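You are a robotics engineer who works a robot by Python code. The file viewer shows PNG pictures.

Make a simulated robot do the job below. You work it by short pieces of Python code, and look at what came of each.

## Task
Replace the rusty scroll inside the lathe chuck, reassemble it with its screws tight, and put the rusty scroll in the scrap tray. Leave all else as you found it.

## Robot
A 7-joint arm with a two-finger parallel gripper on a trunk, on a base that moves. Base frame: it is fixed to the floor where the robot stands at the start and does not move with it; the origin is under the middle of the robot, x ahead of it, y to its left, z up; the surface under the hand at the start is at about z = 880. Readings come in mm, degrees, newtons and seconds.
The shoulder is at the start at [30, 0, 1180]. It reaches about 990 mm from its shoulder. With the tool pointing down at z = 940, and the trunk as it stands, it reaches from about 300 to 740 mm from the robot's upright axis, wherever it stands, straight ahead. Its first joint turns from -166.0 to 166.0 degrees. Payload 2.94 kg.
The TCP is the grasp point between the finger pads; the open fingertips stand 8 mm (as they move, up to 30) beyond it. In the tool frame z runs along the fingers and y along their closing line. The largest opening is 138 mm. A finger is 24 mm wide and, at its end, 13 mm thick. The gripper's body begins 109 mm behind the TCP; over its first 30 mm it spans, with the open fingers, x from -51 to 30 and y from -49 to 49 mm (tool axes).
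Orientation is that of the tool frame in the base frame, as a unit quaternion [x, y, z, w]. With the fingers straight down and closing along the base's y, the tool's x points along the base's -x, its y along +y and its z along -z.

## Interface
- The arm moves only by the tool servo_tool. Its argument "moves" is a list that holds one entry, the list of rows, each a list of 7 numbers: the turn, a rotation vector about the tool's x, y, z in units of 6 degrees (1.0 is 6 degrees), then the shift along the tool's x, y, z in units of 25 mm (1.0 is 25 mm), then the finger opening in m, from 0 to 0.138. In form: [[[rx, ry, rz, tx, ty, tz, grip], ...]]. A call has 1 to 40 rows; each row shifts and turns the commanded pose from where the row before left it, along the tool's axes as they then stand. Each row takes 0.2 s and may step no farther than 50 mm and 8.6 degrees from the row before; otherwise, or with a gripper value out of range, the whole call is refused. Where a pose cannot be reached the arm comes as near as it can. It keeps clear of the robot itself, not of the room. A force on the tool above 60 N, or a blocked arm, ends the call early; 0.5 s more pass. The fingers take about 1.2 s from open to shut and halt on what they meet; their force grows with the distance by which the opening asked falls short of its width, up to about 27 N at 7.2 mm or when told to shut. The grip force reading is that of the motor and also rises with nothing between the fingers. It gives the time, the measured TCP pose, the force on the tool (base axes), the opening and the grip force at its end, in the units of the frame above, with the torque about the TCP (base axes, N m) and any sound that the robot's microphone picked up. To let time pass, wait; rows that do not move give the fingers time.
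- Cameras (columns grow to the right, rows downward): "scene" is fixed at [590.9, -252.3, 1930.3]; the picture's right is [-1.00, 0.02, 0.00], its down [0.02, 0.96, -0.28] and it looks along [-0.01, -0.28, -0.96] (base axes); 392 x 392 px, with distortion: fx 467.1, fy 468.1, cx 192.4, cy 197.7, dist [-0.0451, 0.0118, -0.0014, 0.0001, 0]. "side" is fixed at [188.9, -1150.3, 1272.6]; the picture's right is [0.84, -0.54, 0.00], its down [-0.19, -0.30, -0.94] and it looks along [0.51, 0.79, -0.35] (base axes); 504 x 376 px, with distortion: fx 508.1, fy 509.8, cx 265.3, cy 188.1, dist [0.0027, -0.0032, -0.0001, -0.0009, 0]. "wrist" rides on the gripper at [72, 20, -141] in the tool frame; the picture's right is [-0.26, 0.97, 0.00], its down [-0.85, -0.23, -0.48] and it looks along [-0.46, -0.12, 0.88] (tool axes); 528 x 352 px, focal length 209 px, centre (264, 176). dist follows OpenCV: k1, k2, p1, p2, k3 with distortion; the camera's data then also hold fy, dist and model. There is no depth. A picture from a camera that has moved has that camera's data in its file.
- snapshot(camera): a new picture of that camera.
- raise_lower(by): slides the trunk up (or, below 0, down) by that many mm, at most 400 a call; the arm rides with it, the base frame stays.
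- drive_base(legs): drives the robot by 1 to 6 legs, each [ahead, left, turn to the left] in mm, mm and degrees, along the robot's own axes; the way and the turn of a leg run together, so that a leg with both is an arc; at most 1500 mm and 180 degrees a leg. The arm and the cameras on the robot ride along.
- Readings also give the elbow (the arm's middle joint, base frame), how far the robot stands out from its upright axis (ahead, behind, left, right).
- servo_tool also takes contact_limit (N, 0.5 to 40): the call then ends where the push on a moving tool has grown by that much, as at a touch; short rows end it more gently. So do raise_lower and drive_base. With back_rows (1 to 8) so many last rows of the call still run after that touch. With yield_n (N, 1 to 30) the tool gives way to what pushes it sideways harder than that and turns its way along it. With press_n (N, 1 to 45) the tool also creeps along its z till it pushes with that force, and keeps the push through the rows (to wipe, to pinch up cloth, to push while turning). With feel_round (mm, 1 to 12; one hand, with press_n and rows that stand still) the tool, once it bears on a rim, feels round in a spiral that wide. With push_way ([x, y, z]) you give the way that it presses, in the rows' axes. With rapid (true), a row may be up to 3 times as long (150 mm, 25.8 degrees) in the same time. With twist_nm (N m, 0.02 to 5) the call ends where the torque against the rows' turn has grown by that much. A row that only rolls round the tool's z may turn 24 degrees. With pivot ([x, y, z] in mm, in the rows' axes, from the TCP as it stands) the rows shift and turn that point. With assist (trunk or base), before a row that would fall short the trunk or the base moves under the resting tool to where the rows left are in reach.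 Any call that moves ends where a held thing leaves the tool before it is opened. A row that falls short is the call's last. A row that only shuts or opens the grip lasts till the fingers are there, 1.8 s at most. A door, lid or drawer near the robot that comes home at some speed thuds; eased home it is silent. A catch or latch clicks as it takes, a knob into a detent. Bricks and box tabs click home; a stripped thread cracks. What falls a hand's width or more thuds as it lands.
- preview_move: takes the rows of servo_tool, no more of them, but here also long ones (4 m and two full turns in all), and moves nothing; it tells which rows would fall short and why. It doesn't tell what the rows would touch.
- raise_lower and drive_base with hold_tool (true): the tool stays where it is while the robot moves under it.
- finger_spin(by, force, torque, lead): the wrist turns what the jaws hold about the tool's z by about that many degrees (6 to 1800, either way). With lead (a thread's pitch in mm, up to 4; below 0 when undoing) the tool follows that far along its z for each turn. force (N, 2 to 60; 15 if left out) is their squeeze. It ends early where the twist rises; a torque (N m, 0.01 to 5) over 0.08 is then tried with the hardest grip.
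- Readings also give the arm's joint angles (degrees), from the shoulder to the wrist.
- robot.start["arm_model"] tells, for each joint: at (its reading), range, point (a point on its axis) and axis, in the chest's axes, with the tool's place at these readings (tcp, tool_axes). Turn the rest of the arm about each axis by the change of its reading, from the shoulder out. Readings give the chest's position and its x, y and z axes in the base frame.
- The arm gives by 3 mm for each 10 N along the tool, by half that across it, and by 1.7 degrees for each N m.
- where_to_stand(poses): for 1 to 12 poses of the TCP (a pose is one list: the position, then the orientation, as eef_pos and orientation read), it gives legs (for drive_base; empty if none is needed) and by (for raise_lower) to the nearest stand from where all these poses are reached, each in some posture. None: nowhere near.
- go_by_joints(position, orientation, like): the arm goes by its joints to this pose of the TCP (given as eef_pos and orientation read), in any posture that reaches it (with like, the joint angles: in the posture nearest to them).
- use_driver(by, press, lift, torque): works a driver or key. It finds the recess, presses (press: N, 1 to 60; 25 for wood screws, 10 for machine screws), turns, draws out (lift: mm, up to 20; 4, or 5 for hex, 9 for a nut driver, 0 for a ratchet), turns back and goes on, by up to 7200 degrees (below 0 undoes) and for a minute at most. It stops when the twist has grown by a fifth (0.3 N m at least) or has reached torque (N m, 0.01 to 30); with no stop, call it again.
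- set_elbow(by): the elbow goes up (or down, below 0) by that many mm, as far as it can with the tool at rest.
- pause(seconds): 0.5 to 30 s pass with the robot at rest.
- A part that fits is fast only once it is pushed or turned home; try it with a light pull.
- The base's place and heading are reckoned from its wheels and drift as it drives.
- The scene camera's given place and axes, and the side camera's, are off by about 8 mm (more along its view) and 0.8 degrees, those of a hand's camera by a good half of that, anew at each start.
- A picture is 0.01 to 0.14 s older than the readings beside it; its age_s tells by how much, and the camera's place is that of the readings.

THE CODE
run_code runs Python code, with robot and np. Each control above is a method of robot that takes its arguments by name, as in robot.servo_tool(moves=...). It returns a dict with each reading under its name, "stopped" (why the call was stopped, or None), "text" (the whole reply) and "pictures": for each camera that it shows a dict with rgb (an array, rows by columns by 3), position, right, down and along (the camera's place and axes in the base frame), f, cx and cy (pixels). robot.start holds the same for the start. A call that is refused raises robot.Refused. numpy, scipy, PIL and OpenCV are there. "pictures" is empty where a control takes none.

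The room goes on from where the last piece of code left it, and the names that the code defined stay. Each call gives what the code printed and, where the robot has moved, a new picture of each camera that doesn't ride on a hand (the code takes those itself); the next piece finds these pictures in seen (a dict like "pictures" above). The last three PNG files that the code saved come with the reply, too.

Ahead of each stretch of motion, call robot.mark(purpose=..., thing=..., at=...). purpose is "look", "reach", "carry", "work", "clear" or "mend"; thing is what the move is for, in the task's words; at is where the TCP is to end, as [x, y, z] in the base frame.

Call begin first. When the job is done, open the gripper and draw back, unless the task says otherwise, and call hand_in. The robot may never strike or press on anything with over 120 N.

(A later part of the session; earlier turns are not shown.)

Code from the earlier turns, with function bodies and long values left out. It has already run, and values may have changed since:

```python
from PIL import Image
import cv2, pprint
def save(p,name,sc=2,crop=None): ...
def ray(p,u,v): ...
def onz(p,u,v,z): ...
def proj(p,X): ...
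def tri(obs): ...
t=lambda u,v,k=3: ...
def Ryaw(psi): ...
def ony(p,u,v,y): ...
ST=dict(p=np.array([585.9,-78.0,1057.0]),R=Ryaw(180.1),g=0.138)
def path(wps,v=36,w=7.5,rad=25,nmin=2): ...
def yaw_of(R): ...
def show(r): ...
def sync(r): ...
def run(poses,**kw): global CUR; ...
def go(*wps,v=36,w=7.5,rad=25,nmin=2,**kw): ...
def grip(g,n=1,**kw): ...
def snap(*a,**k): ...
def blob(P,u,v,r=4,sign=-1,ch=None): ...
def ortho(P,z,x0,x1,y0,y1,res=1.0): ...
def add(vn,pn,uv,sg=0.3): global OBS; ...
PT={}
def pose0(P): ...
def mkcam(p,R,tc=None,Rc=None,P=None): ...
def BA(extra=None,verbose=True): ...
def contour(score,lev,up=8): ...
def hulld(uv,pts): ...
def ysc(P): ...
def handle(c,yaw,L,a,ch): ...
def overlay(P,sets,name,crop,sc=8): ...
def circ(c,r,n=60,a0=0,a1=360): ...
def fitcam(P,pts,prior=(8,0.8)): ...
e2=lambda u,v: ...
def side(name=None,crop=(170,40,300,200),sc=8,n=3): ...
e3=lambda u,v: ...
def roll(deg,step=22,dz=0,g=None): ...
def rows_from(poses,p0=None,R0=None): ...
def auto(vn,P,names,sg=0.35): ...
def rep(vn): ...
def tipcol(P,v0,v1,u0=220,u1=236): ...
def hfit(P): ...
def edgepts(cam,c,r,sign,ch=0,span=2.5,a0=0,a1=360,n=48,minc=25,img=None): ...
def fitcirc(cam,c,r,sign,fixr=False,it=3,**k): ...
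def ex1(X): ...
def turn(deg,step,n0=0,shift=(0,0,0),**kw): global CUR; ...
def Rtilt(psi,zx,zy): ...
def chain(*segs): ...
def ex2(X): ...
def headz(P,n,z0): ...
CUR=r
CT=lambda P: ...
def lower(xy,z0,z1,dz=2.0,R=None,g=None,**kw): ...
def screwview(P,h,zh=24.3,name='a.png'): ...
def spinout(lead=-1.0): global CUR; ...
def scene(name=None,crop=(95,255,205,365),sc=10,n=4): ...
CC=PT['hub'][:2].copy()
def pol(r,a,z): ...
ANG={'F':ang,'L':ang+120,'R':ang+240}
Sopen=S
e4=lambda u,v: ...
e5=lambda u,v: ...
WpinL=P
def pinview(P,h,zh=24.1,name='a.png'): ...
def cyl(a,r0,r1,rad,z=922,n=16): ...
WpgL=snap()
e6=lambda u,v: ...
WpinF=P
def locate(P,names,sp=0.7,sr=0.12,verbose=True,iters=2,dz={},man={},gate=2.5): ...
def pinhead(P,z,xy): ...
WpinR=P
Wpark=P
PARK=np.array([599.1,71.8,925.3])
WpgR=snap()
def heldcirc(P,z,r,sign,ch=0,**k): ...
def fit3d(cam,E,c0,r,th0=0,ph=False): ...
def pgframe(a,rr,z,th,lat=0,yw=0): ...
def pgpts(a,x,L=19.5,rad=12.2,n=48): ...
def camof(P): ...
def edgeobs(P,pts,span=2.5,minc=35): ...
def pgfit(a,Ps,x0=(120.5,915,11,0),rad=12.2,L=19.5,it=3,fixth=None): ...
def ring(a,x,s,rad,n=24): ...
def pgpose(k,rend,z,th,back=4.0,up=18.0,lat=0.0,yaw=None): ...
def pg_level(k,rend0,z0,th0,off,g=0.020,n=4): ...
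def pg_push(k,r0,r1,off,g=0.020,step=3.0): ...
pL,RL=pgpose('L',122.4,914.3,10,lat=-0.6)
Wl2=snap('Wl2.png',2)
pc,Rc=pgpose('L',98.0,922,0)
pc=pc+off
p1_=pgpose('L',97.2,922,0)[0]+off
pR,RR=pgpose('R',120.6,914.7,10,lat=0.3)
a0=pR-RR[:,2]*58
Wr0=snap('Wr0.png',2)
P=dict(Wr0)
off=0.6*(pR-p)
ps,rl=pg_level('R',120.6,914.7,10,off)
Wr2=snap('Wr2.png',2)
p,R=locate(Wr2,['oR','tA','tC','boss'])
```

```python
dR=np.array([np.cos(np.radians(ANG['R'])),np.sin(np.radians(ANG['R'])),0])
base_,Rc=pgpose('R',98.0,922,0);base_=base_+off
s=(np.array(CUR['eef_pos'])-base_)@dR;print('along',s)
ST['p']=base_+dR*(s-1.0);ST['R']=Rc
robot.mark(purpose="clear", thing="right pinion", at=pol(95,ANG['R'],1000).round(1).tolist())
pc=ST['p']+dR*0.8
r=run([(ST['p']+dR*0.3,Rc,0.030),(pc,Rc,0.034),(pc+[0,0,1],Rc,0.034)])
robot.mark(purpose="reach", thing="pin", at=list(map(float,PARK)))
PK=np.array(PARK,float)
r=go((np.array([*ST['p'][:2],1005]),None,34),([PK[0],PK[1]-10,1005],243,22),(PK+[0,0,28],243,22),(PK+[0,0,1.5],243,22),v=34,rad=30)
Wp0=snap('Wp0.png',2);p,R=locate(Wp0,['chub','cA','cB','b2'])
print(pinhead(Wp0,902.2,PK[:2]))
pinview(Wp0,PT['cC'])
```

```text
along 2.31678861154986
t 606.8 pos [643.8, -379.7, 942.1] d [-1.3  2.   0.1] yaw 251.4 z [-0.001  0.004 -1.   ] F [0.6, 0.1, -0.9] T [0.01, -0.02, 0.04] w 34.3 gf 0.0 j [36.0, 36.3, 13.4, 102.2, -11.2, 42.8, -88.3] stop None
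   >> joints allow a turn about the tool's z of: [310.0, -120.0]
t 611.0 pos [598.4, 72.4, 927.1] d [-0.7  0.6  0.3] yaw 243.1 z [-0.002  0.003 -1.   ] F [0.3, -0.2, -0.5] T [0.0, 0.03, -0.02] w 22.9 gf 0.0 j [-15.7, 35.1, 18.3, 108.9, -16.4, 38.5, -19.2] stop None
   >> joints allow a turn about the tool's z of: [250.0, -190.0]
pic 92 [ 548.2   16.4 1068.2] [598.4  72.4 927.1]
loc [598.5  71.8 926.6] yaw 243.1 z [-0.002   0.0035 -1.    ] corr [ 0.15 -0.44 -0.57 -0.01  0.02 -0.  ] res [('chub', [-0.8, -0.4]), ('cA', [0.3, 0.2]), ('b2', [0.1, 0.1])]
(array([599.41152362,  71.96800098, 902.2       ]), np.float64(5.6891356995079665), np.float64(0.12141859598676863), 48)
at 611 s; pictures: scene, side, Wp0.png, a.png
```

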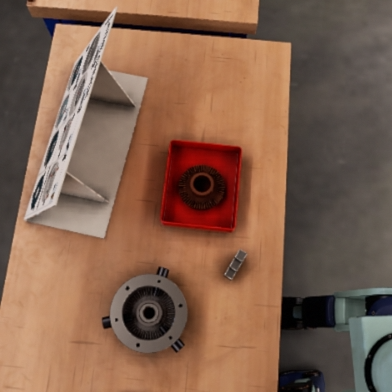

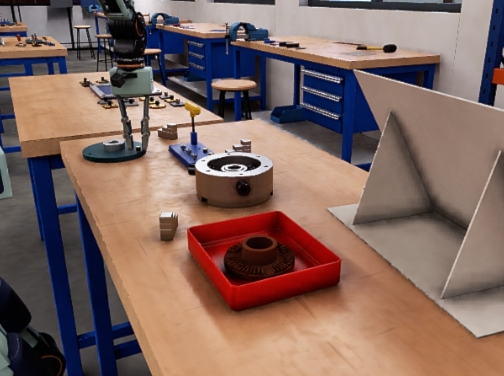

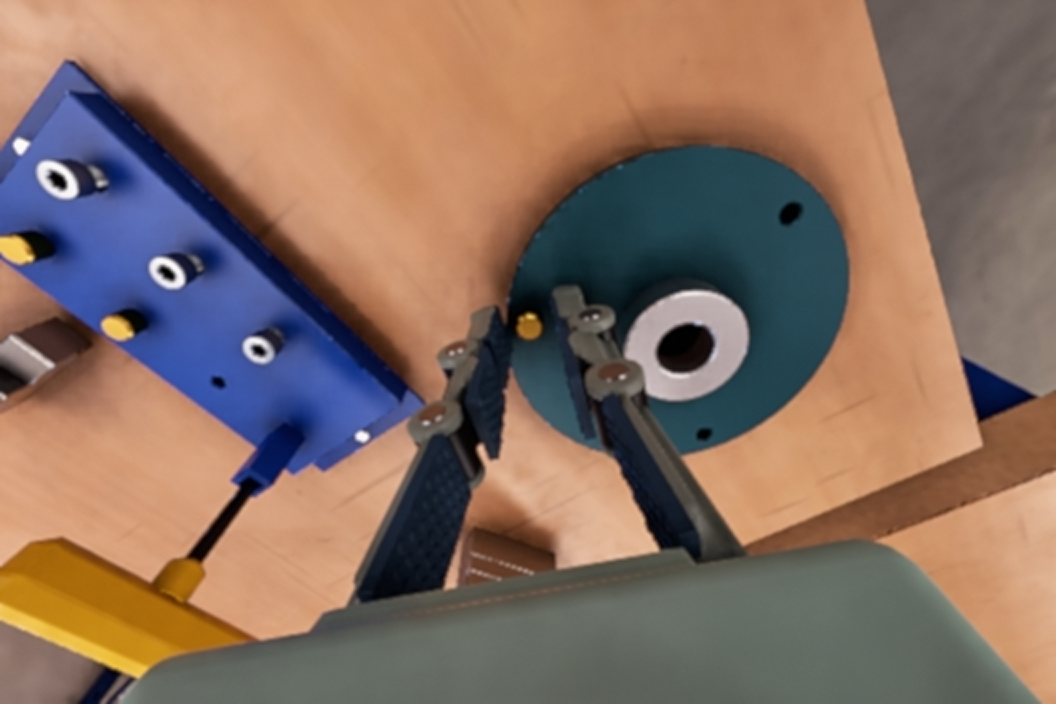

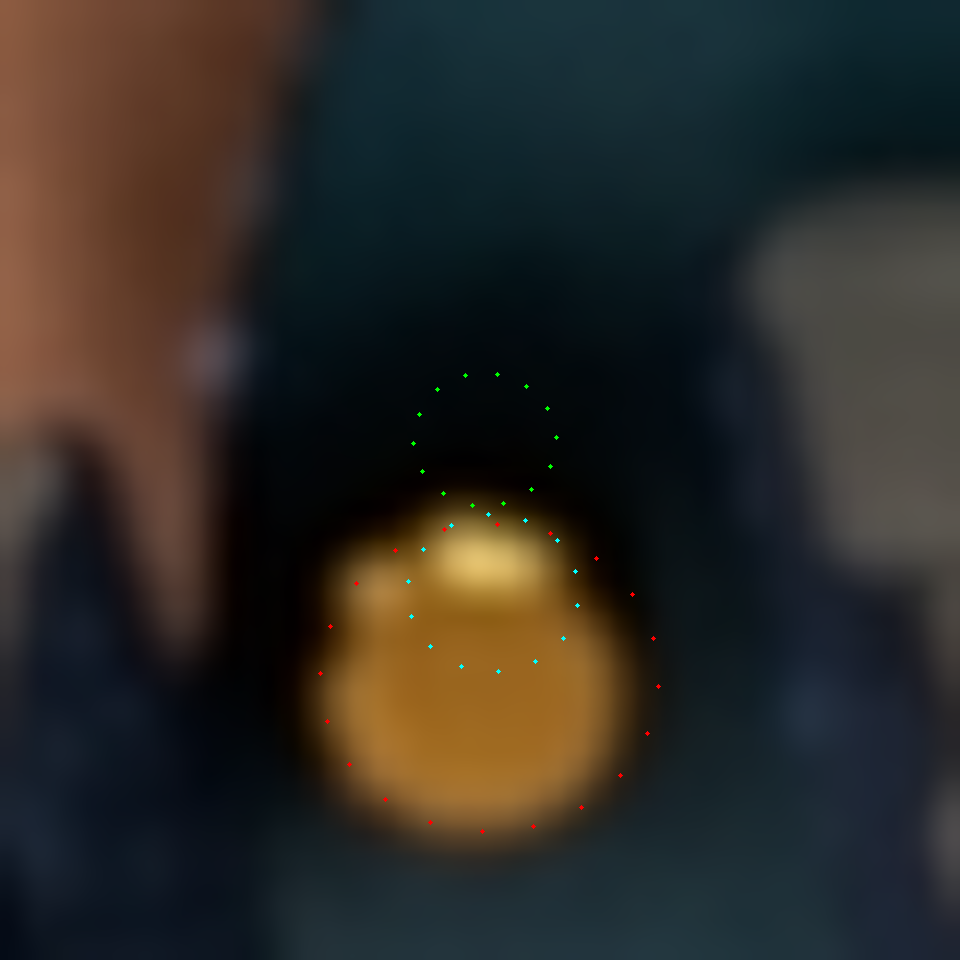

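```python
ST['p']=ST['p']+0.5*(p-ST['p'])
g0=np.array([599.4,72.0,925.4])
r=run([(g0,Ryaw(243),0.014),(g0,Ryaw(243),0.0),(g0,Ryaw(243),0.0)])
Wp1=snap();print(heldcirc(Wp1,23.3,6.2,1,span=2.5,img=Wp1['rgb'][:,:,0].astype(float)-Wp1['rgb'][:,:,2],minc=15))
h=PT['oR'];print(h)
robot.mark(purpose="carry", thing="pin", at=[*h[:2].round(1),975.5])
r=run(chain(lambda:path([(g0+[0,0,20],None,0)],v=12,nmin=2)[:-1],lambda:path([(g0+[0,0,90],None,0),([h[0],h[1]+10,1020],243,0),([h[0],h[1],994],243,0)],v=34,rad=30)))
Wp2=snap('Wp2.png',2);p,R=locate(Wp2,['tA','tC','boss','oL','oF'])
c=heldcirc(Wp2,23.3,6.2,1,span=2.5,img=Wp2['rgb'][:,:,0].astype(float)-Wp2['rgb'][:,:,2],minc=15);print(c)
print('tip',p+R@(c[0]+[0,0,23.3]),'hole',h)
pinview(Wp2,h,23.3)
```

```text
t 611.8 pos [598.5, 73.2, 928.0] d [-0.9  1.2  2.6] yaw 243.1 z [-0.001  0.006 -1.   ] F [0.6, 0.6, 0.4] T [0.03, 0.0, 0.01] w 11.9 gf 27.3 j [-15.8, 35.2, 18.2, 109.0, -16.5, 38.3, -19.2] stop None
   >> mean force: [0.07, -0.1, 0.76]
   >> joints allow a turn about the tool's z of: [250.0, -190.0]
pic 93 [ 548.5   15.9 1068.3] [598.5  73.2 928. ]
(array([-1.23879869, -0.24418637, 23.3       ]), np.float64(4.535797471998871), np.float64(0.1437376285828491), 39)
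[ 655.03581556 -354.68728815  943.        ]
t 616.3 pos [656.7, -351.5, 993.1] d [ 1.7  3.2 -0.9] yaw 243.1 z [-0.001  0.002 -1.   ] F [0.3, 0.3, 0.6] T [-0.04, 0.04, 0.01] w 11.9 gf 27.0 j [31.3, 30.8, 11.9, 101.0, -8.0, 49.1, -78.8] stop None
   >> joints allow a turn about the tool's z of: [300.0, -130.0]
pic 94 [ 605.8 -408.6 1134.6] [ 656.7 -351.5  993.1]
loc [ 656.3 -351.5  993. ] yaw 243.1 z [-0.0018  0.0011 -1.    ] corr [-0.03  0.91 -0.39  0.    0.04  0.  ] res [('tA', [-0.3, 0.2]), ('tC', [0.5, 0.3]), ('boss', [0.0, -0.4]), ('oL', [0.2, 0.1]), ('oF', [-0.2, -0.3])]
(array([ 0.87594279,  0.27322737, 23.3       ]), np.float64(5.838402662456858), np.float64(0.3804813009071175), 48)
tip [ 655.60946049 -352.08499572  946.36246807] hole [ 655.03581556 -354.68728815  943.        ]
at 616 s; pictures: scene, side, Wp2.png, a.png
```

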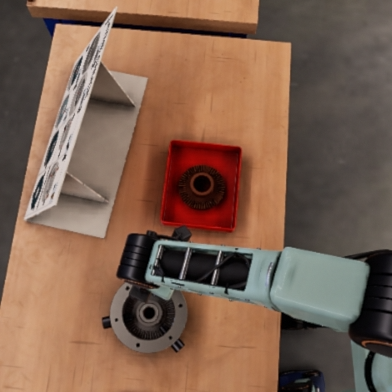

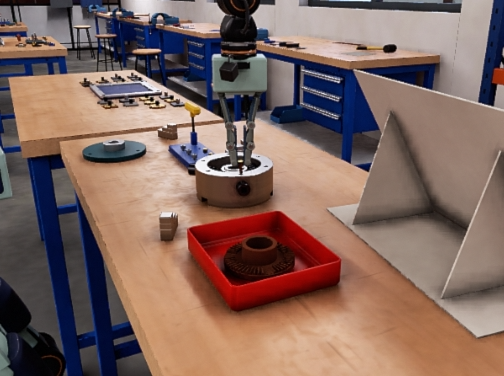

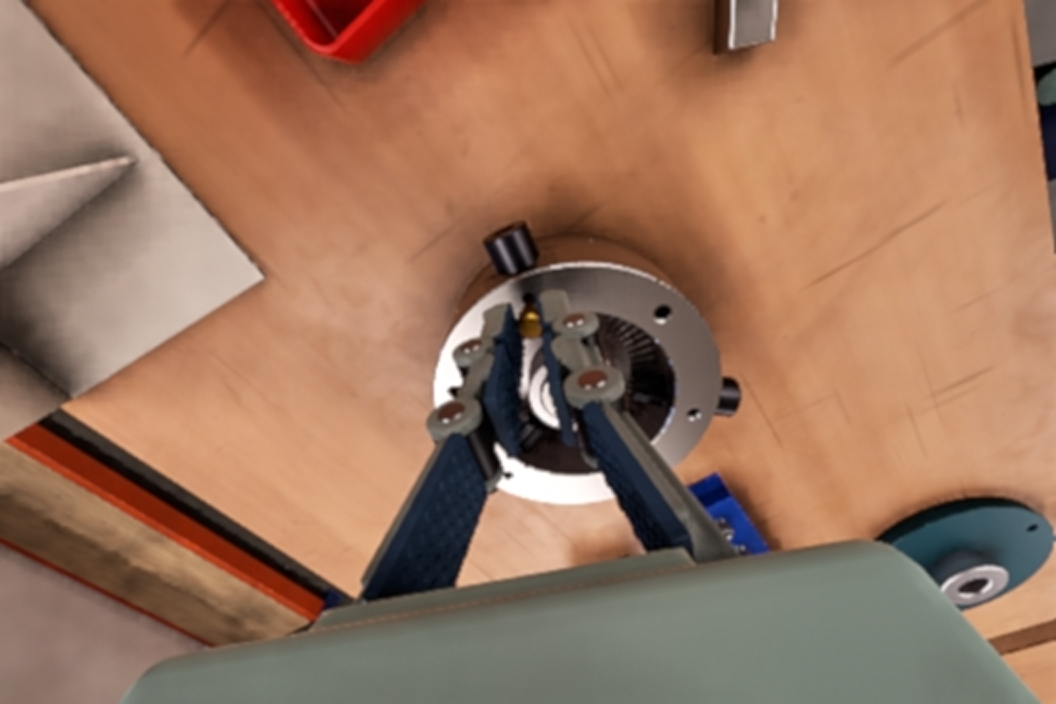

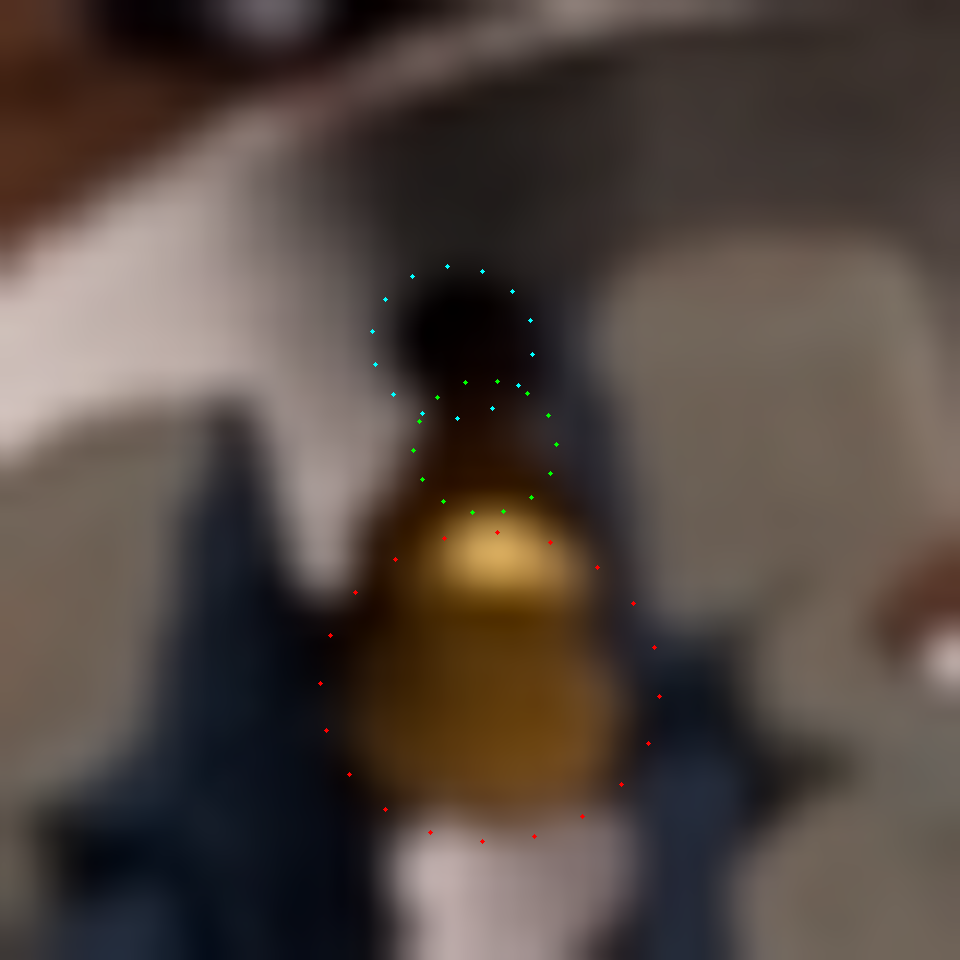

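```python
p1_,R1_=locate(Wp1,['chub','cA','cB','b2'])
print('pin head in tool',R1_.T@(np.array([599.4,72.0,902.2])-p1_))
def crop_(P,c=(245,135,285,175),sc=12,gam=0.6):
    im=np.clip((P['rgb'][c[1]:c[3],c[0]:c[2]]/255.)**gam*255,0,255).astype(np.uint8);return cv2.resize(im,None,fx=sc,fy=sc,interpolation=cv2.INTER_CUBIC)
Image.fromarray(np.vstack([np.hstack([crop_(P) for P in (Wp0,Wp1,Wp2)]),np.hstack([crop_(P) for P in (WpinR,Wpark,WpinL)])])).save('b.png')
for P in (WpinR,WpinL,WpinF): print(P['cp'].round(1),P['w'],P.get('pose',[0])[0])
S=side('c.png',(215,140,265,180),20)
```

```text
loc [598.6  71.9 926.2] yaw 243.2 z [-0.0015  0.0057 -1.    ] corr [-0.01 -0.62 -1.54  0.01  0.04  0.01] res [('chub', [-0.8, -0.6]), ('cA', [0.2, 0.0]), ('cB', [-0.1, 0.2]), ('b2', [0.4, -0.0])]
pin head in tool [-0.31049163 -0.75751134 24.04574036]
[ 654.8 -354.9  975.5] 11.7 [ 654.51002343 -354.89414533  975.9094909 ]
[ 632.  -240.1  975.3] 12.1 [ 631.95783561 -240.15038412  976.40454164]
[ 742.7 -277.5  975.3] 11.7 [ 742.58998142 -276.82523267  975.47311711]
at 616 s; pictures: b.png, c.png
```

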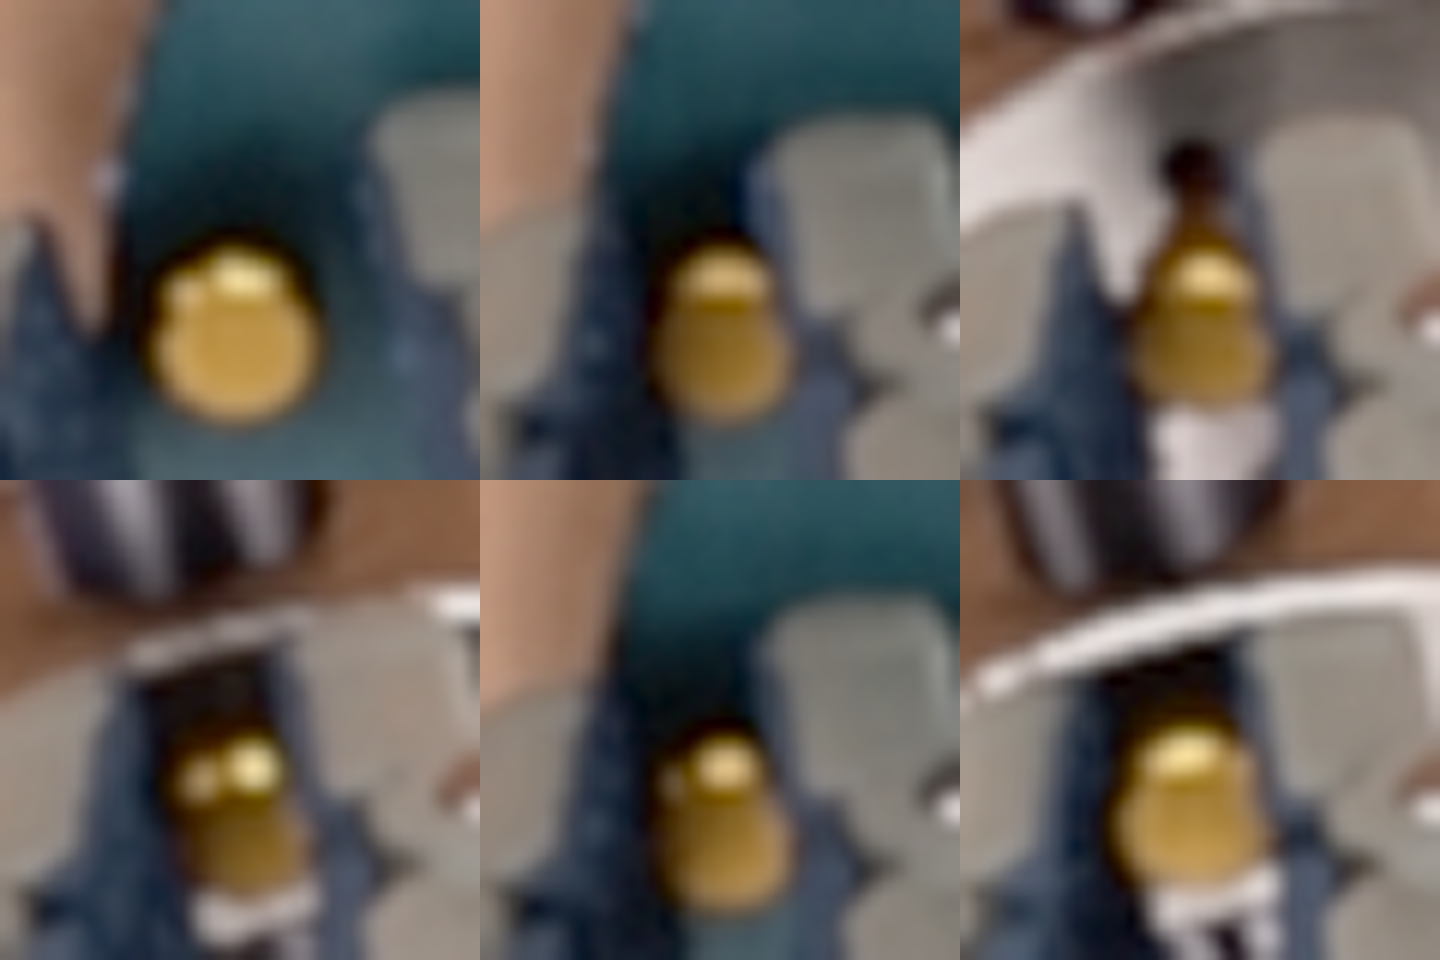

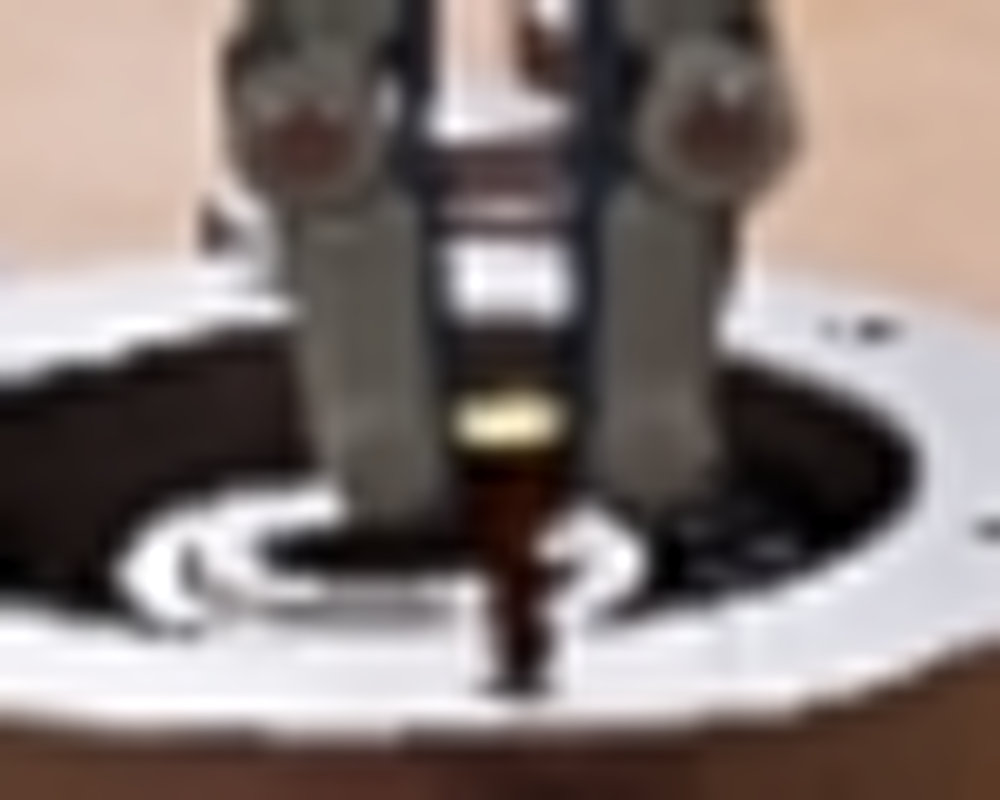

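```python
ST['p']=ST['p']+0.6*(p-ST['p'])
tgt=np.array([h[0]-0.1,h[1]-0.15,992.3])
r=run([(tgt+[0,0,0.3],Ryaw(243),0.0),(tgt,Ryaw(243),0.0)])
Wp3=snap();p,R=locate(Wp3,['tA','tC','boss','oL','oF'])
print('tip',p+R@np.array([-0.2,0,47.3]),'hole',h)
pinview(Wp3,h,24)
```

```text
t 617.0 pos [654.3, -354.4, 991.3] d [-0.6  0.4 -1. ] yaw 243.2 z [-0.001  0.002 -1.   ] F [0.5, -0.3, 0.7] T [0.01, 0.02, 0.02] w 11.9 gf 27.0 j [31.6, 31.0, 11.8, 101.0, -8.0, 49.0, -79.3] stop None
   >> joints allow a turn about the tool's z of: [300.0, -130.0]
pic 95 [ 606.2 -411.7 1133. ] [ 654.3 -354.4  991.3]
loc [ 655.3 -355.   991.4] yaw 243.1 z [-0.0018  0.0019 -1.    ] corr [-0.09  0.28 -0.24  0.01  0.06 -0.11] res [('tA', [0.2, 0.2]), ('tC', [1.6, 0.0]), ('boss', [-0.8, -1.3]), ('oL', [0.1, 0.4]), ('oF', [-0.4, -0.1])]
tip [ 655.26339653 -354.74344045  944.14257396] hole [ 655.03581556 -354.68728815  943.        ]
at 617 s; pictures: scene, side, a.png
```

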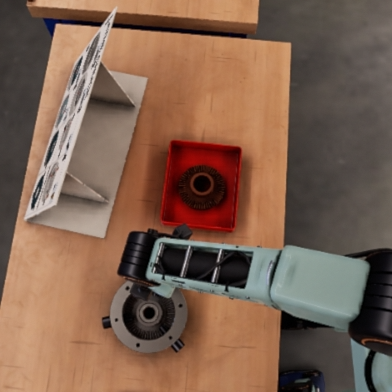

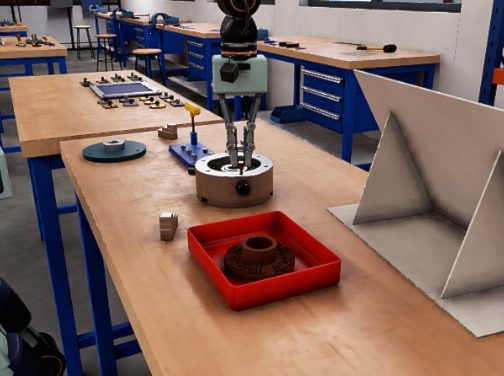

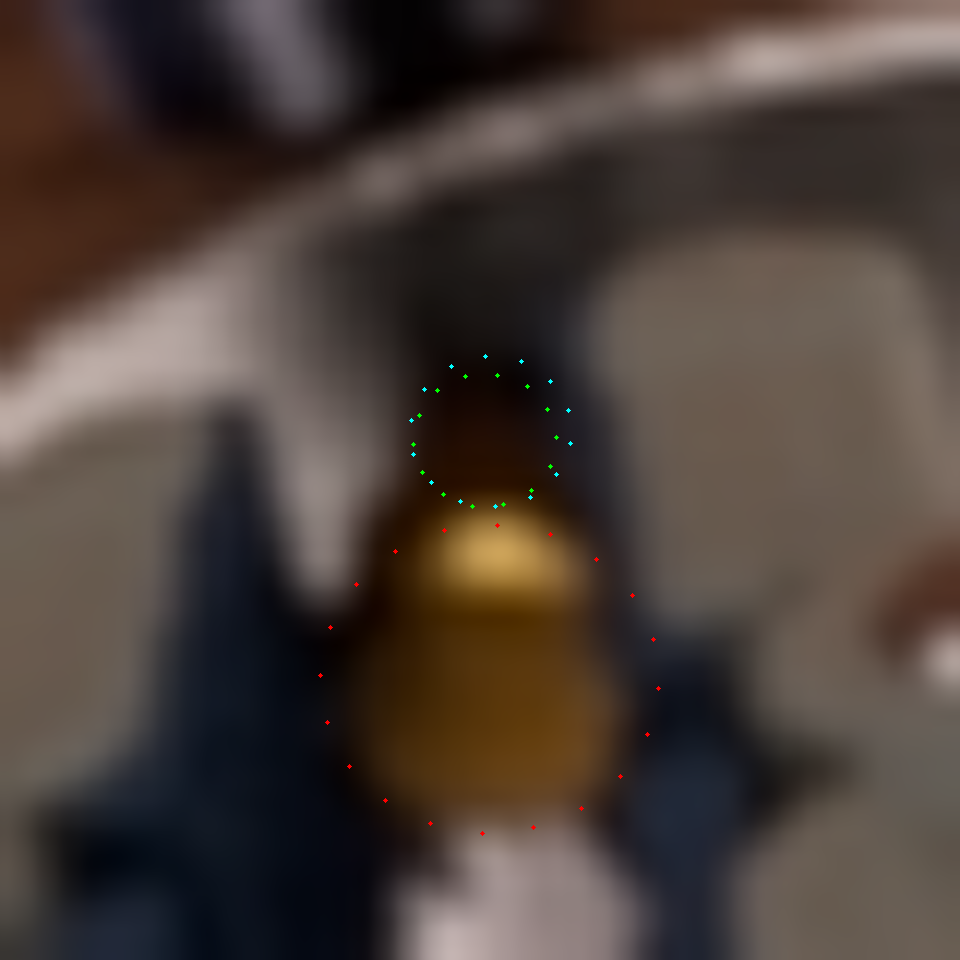

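```python
xy=ST['p'][:2]+[-0.1,0]
r=lower(xy,991,974.5,dz=2.0,contact_limit=5)
Wp4=snap();p,R=locate(Wp4,['tA','tC','boss','oL','oF'])
pinview(Wp4,h,24)
S=side('c.png',(215,140,265,180),20)
```

```text
t 619.8 pos [655.0, -355.4, 977.8] d [ 0.2 -0.6  3.3] yaw 243.2 z [ 0.002  0.004 -1.   ] F [-0.2, 3.9, 1.1] T [0.1, -0.02, 0.0] w 11.9 gf 26.7 j [31.6, 32.3, 11.6, 101.5, -8.2, 47.1, -79.2] stop stopped in row 10: the force on the tool changed by as much as was asked; the commanded pose now lies on the row's line, as far along as the tool got
   >> joints allow a turn about the tool's z of: [300.0, -130.0]
   >> stopped in row 10: the force on the tool changed by as much as was asked; the commanded pose now lies on the row's line, as far along as the tool got
pic 96 [ 603.5 -412.4 1118.4] [ 655.  -355.4  977.8]
loc [ 654.7 -355.7  977.7] yaw 243.1 z [-7.0e-04  3.4e-03 -1.0e+00] corr [ 0.24  0.36  0.03  0.01  0.06 -0.05] res [('tA', [0.1, 0.4]), ('boss', [-1.0, -0.4]), ('oL', [0.2, 0.3]), ('oF', [0.2, -0.3])]
at 620 s; pictures: scene, side, a.png, c.png
```

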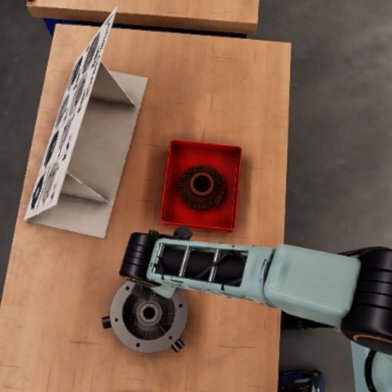

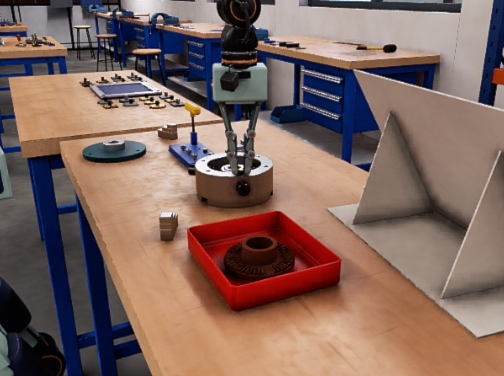

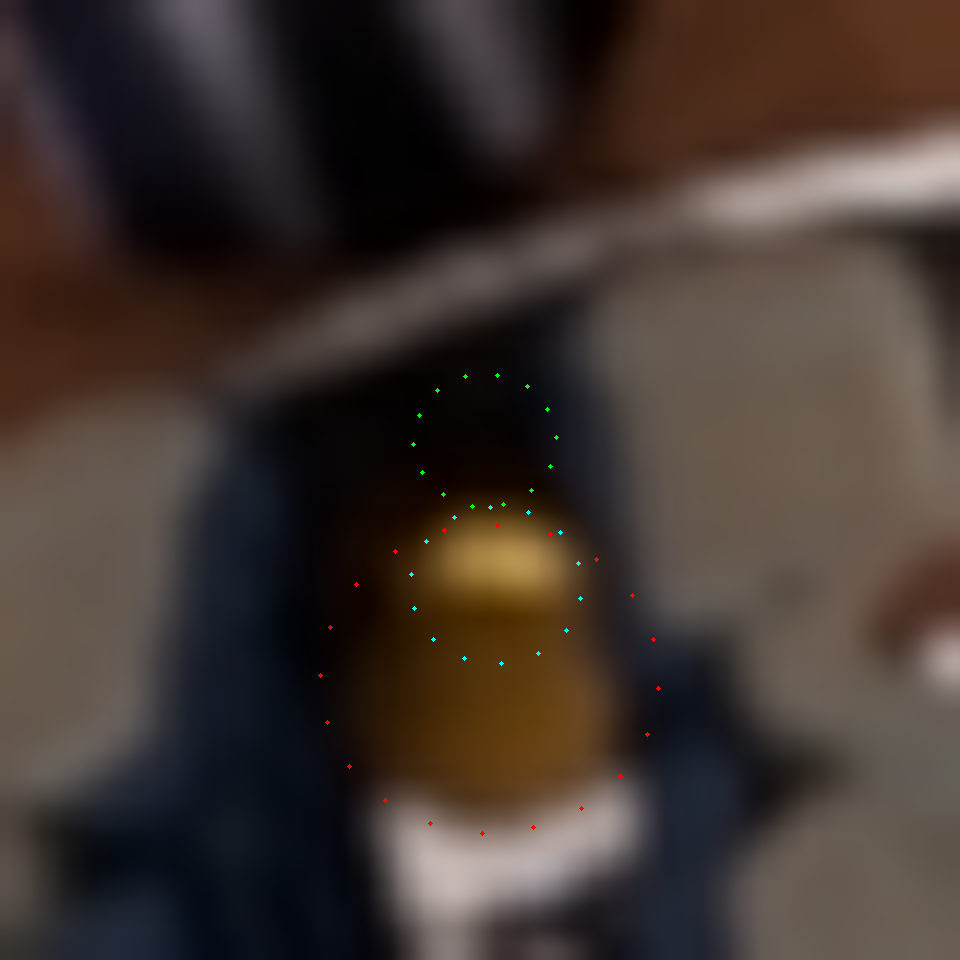

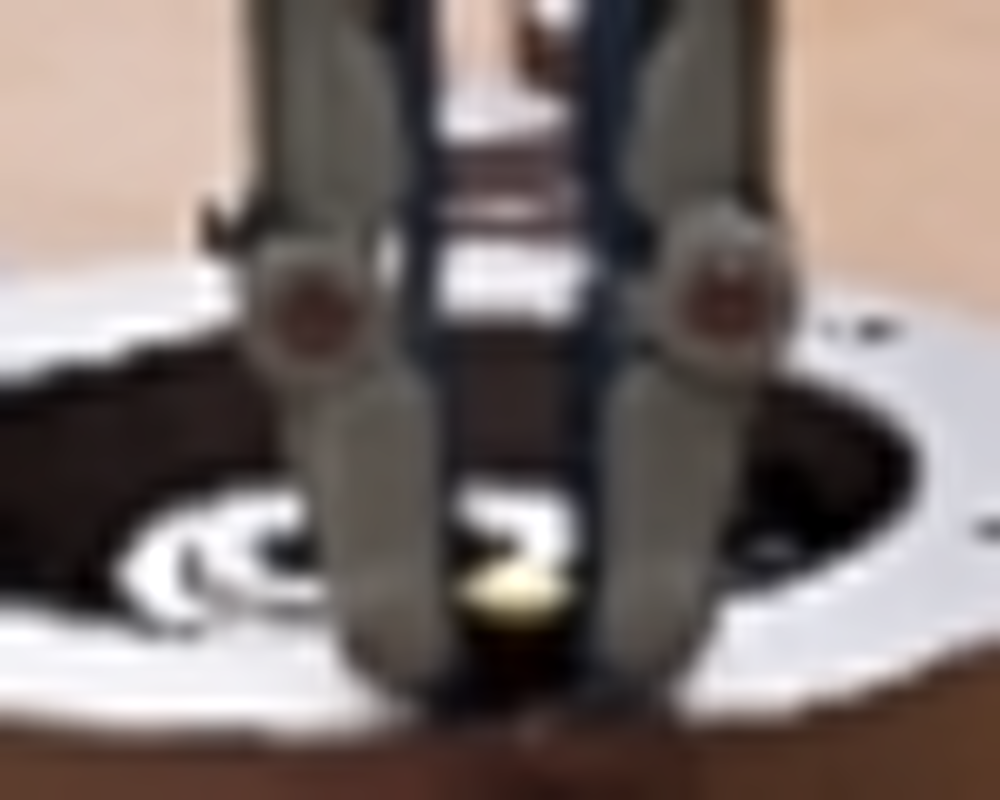

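```python
ST['p']=np.array([xy[0],xy[1],977.7]);ST['R']=Ryaw(243)
robot.mark(purpose="work", thing="pin", at=[*h[:2].round(1),975.5])
xy2=xy+[0.1,0.9]
r=run([(np.array([*xy2,z]),Ryaw(243),0.0) for z in (976.6,975.4,974.2,974.2)])
Wp5=snap();p,R=locate(Wp5,['tA','tC','boss','oL','oF'])
S=side('c.png',(215,140,265,180),20)
```

```text
t 620.6 pos [655.0, -355.3, 977.7] d [ 0.1 -1.4  3.5] yaw 243.1 z [ 0.  0. -1.] F [-0.4, 2.6, 6.3] T [0.05, 0.07, 0.04] w 11.9 gf 26.6 j [31.5, 32.3, 11.6, 101.5, -8.3, 47.0, -79.0] stop None
   >> joints allow a turn about the tool's z of: [300.0, -130.0]
pic 97 [ 604.3 -410.5 1119.1] [ 655.  -355.3  977.7]
loc [ 654.8 -355.5  977.7] yaw 243.1 z [-0.0016 -0.001  -1.    ] corr [ 0.05 -0.13 -0.14 -0.    0.06 -0.06] res [('tA', [0.1, 0.3]), ('boss', [-1.4, -0.7]), ('oL', [0.2, 0.3]), ('oF', [0.1, -0.2])]
at 621 s; pictures: scene, side, c.png
```

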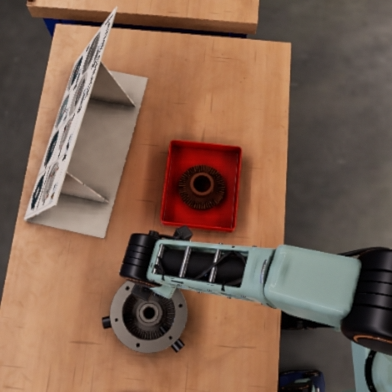

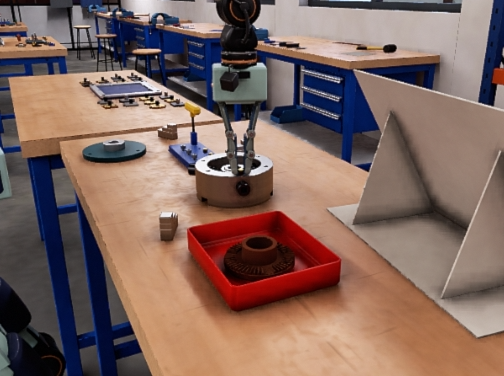

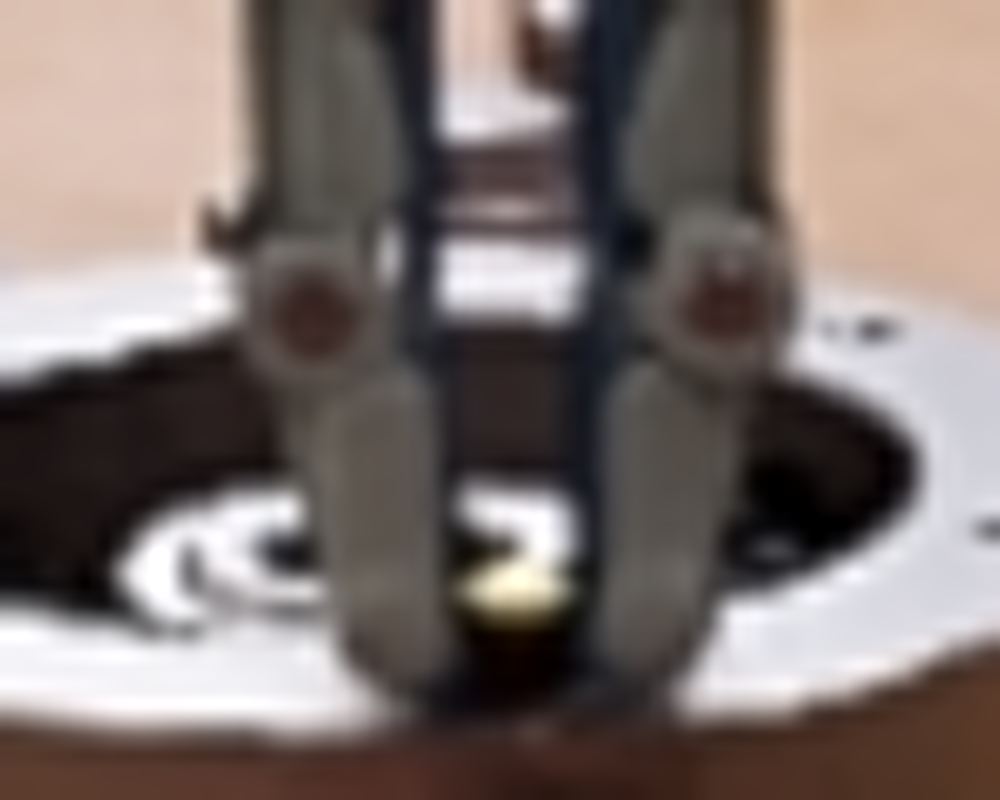

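```python
S=side(n=6)
def cent(P,u,v,r=4):
    im=P['rgb'].astype(float);sc=(im[:,:,0]+im[:,:,1])/2-im[:,:,2]*0.5
    u0,v0=int(round(u)),int(round(v));w=sc[v0-2:v0+3,u0-3:u0+4];w=np.clip(w-0.5*w.max(),0,None);yy,xx=np.mgrid[v0-2:v0+3,u0-3:u0+4]
    return (w*xx).sum()/w.sum(),(w*yy).sum()/w.sum()
uv=proj(S,PT['nR'])[0];print(PT['nR'],uv,proj(S,PT['nR']+[0,0,1])[0])
print(cent(S,*uv),cent(Sopen,*uv))
Image.fromarray(np.hstack([crop_(P,(230,160,252,180),28,1) for P in (Sopen,S)])).save('a.png')
```

```text
[ 655.03581556 -354.68728815  952.3       ] [239.6013411  168.84493352] [239.59734861 168.35409185]
(np.float64(240.6363220494053), np.float64(168.36001829826168)) (np.float64(240.44058373870743), np.float64(168.55663655316192))
at 621 s; pictures: a.png
```

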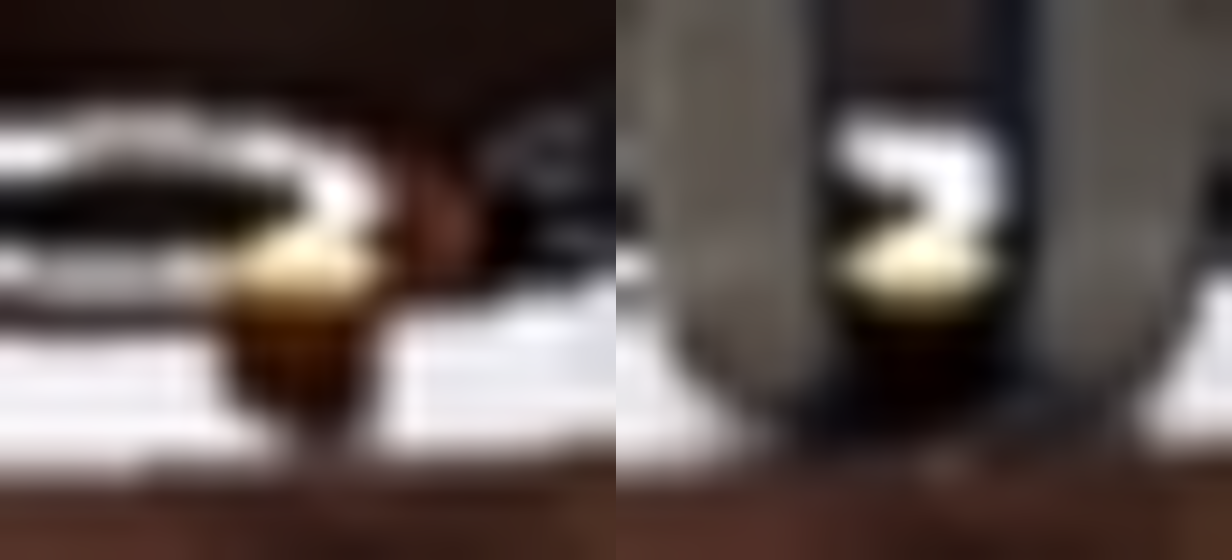

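```python
robot.mark(purpose="clear", thing="pin", at=[*h[:2].round(1),1005])
r=run([(np.array([*xy2,976.0]),Ryaw(243),0.018),(np.array([*xy2,977.5]),Ryaw(243),0.022),(np.array([*xy2,978.5]),Ryaw(243),0.022)])
ST['p']=ST['p']+np.array([0,-0.8,0.6])
q=PT['p2'];g0=np.array([q[0],q[1],927.8])
robot.mark(purpose="reach", thing="pin", at=g0.round(1).tolist())
r=go((np.array([*ST['p'][:2],1008]),None,22),([q[0]-3,q[1]-12,1003],255,22),(g0+[0,0,30],255,22),(g0+[0,0,1],255,22),v=32,rad=28)
Wp6=snap('Wp6.png',2);p,R=locate(Wp6,['b1','b2','cA','chub','p3'])
c=pinhead(Wp6,904.2,q[:2]);print(c,q)
pinview(Wp6,q)
```

```text
t 621.5 pos [655.3, -355.1, 979.8] d [ 0.4 -1.2  1.3] yaw 243.1 z [ 0.  0. -1.] F [0.4, 0.0, 0.5] T [0.0, 0.0, 0.03] w 21.7 gf 0.0 j [31.5, 32.2, 11.6, 101.4, -8.3, 47.2, -79.0] stop None
   >> joints allow a turn about the tool's z of: [300.0, -130.0]
t 624.9 pos [728.9, -48.7, 929.1] d [-0.5 -0.1  0.3] yaw 255.1 z [ 0.001  0.006 -1.   ] F [-0.1, -0.3, -0.1] T [0.0, 0.0, 0.0] w 21.7 gf 0.2 j [-0.8, 43.8, 16.0, 91.1, -14.6, 47.1, -52.4] stop None
   >> joints allow a turn about the tool's z of: [270.0, -150.0]
pic 98 [ 691.3 -113.5 1069. ] [728.9 -48.7 929.1]
loc [728.5 -49.1 927.6] yaw 255.1 z [ 0.0026  0.003  -1.    ] corr [-0.54 -0.57 -1.1  -0.14 -0.09 -0.07] res [('b1', [-0.1, -0.3]), ('chub', [-0.3, -0.0]), ('p3', [0.7, 0.1])]
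(array([729.68412133, -48.56731173, 904.2       ]), np.float64(5.686301454016417), np.float64(0.13398061067253142), 48) [729.35083059 -48.61859871 894.885958  ]
at 625 s; pictures: scene, side, Wp6.png, a.png
```

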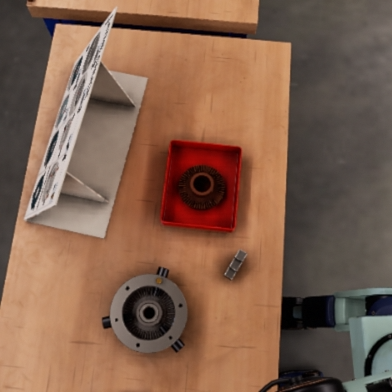

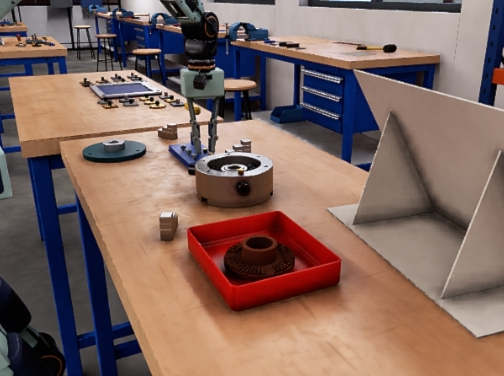

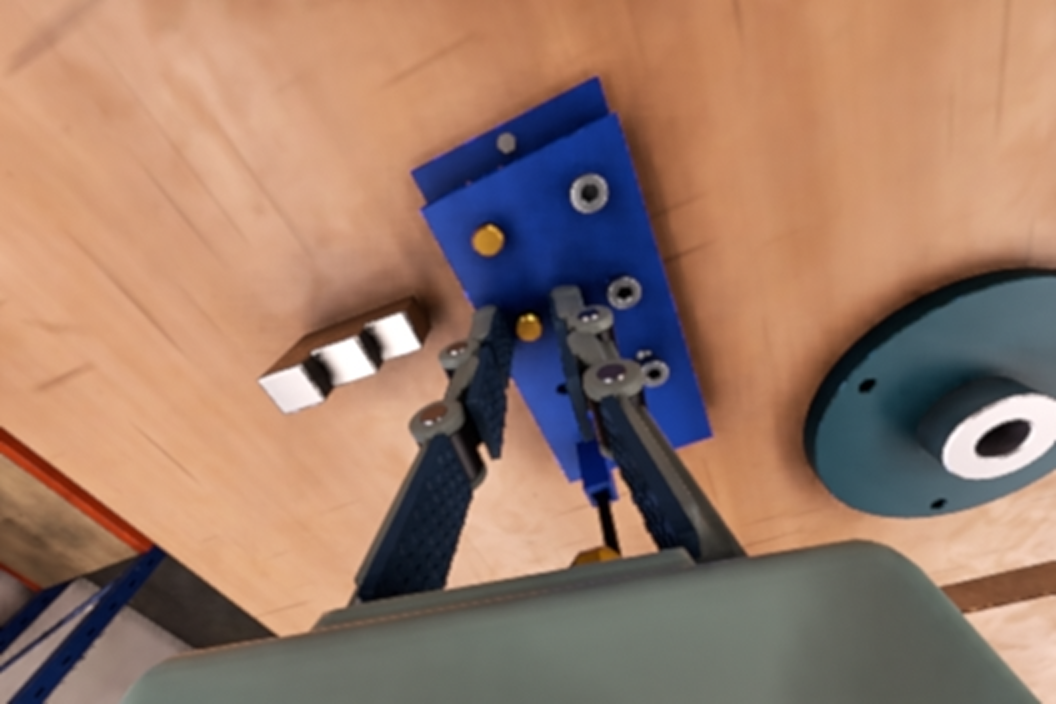

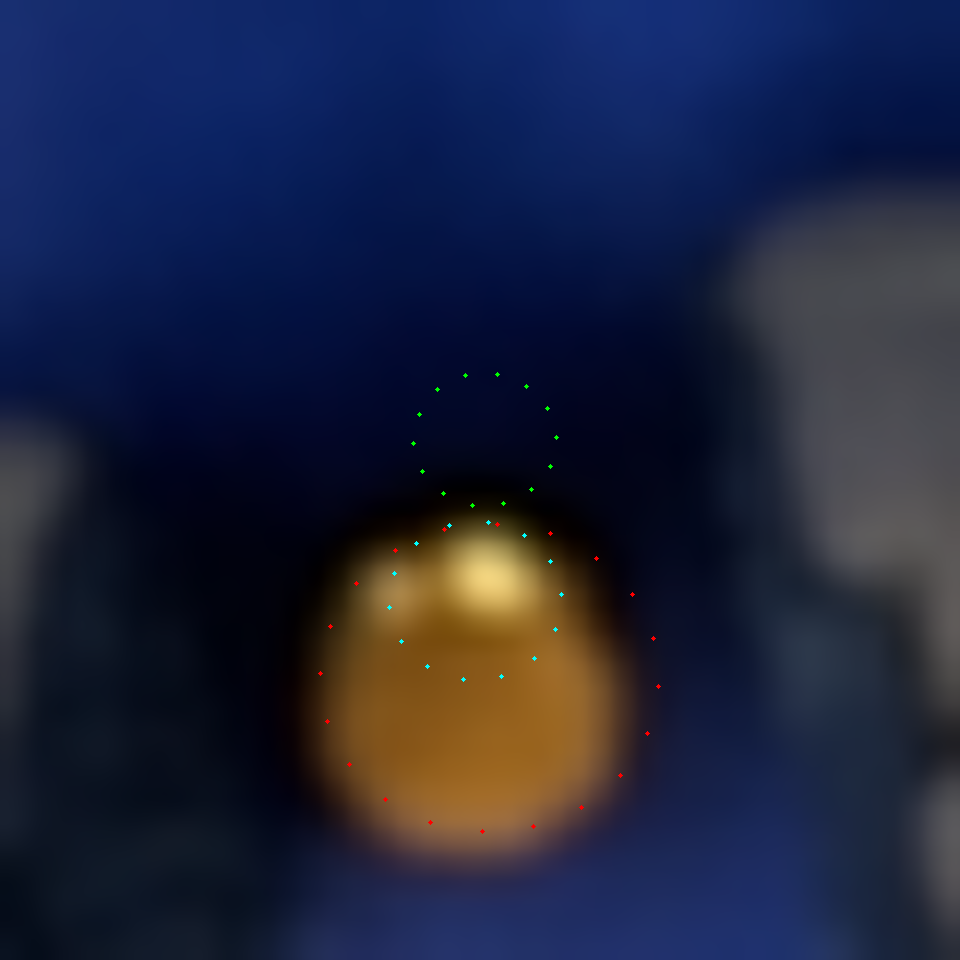

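```python
g1=ST['p']+np.array([0.8,0.4,-0.3])
r=run([(g1,Ryaw(255),0.014),(g1,Ryaw(255),0.0),(g1,Ryaw(255),0.0)])
Wp7=snap();p1_,R1_=locate(Wp7,['b1','b2','cA','chub','p3']);hin=R1_.T@(np.array([729.5,-48.6,904.2])-p1_);print('head in tool',hin)
ST['p']=ST['p']+0.5*(p1_-ST['p']);g1=ST['p'].copy()
h=PT['oF']
robot.mark(purpose="carry", thing="pin", at=[*h[:2].round(1),976.0])
r=run(chain(lambda:path([(g1+[0,0,20],None,0)],v=12,nmin=2)[:-1],lambda:path([(g1+[0,-4,88],250,0),([h[0],h[1]+6,1018],200,0),([h[0],h[1],993.5],200,0)],v=30,rad=30)))
Wp8=snap('Wp8.png',2);p,R=locate(Wp8,['tA','tB','tC','boss','oL'])
print('tip',p+R@np.array([hin[0],0,hin[2]+23.3]),'hole',h)
pinview(Wp8,h,hin[2])
```

```text
t 626.1 pos [729.5, -48.8, 930.9] d [-0.7 -0.6  2.4] yaw 255.1 z [ 0.001  0.006 -1.   ] F [0.2, 0.4, -0.8] T [-0.01, 0.01, -0.04] w 11.6 gf 27.4 j [-0.8, 43.9, 16.0, 90.9, -14.6, 47.2, -52.5] stop None
   >> mean force: [-0.81, 0.28, -0.3]
   >> joints allow a turn about the tool's z of: [270.0, -150.0]
pic 99 [ 693.8 -114.7 1070.2] [729.5 -48.8 930.9]
loc [729.4 -49.7 930.1] yaw 255.1 z [ 1.0e-04  5.2e-03 -1.0e+00] corr [-1.14 -0.55 -0.13 -0.01  0.02 -0.05] res [('b1', [0.2, -0.2]), ('b2', [-0.1, 0.0])]
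head in tool [-0.93775658  0.17581234 25.90738321]
t 629.7 pos [741.5, -279.0, 993.2] d [-1.2 -1.5 -0.3] yaw 200.0 z [ 0.006  0.003 -1.   ] F [0.7, -0.2, -0.4] T [0.03, -0.01, 0.01] w 11.6 gf 27.5 j [14.3, 38.4, 3.4, 86.7, -2.2, 54.6, -30.2] stop None
   >> joints allow a turn about the tool's z of: [240.0, -180.0]
pic 100 [ 666.4 -286.3 1132.9] [ 741.5 -279.   993.2]
loc [ 742.  -278.5  993.1] yaw 200.0 z [ 0.005   0.0041 -1.    ] corr [ 0.47  0.96  0.38  0.03  0.   -0.03] res [('tB', [0.2, -0.0]), ('tC', [0.1, -0.1]), ('boss', [-0.4, 0.3]), ('oL', [0.2, -0.0])]
tip [ 743.15381478 -278.00684561  943.93414811] hole [ 742.74727071 -277.48243034  943.        ]
at 630 s; pictures: scene, side, Wp8.png, a.png
```

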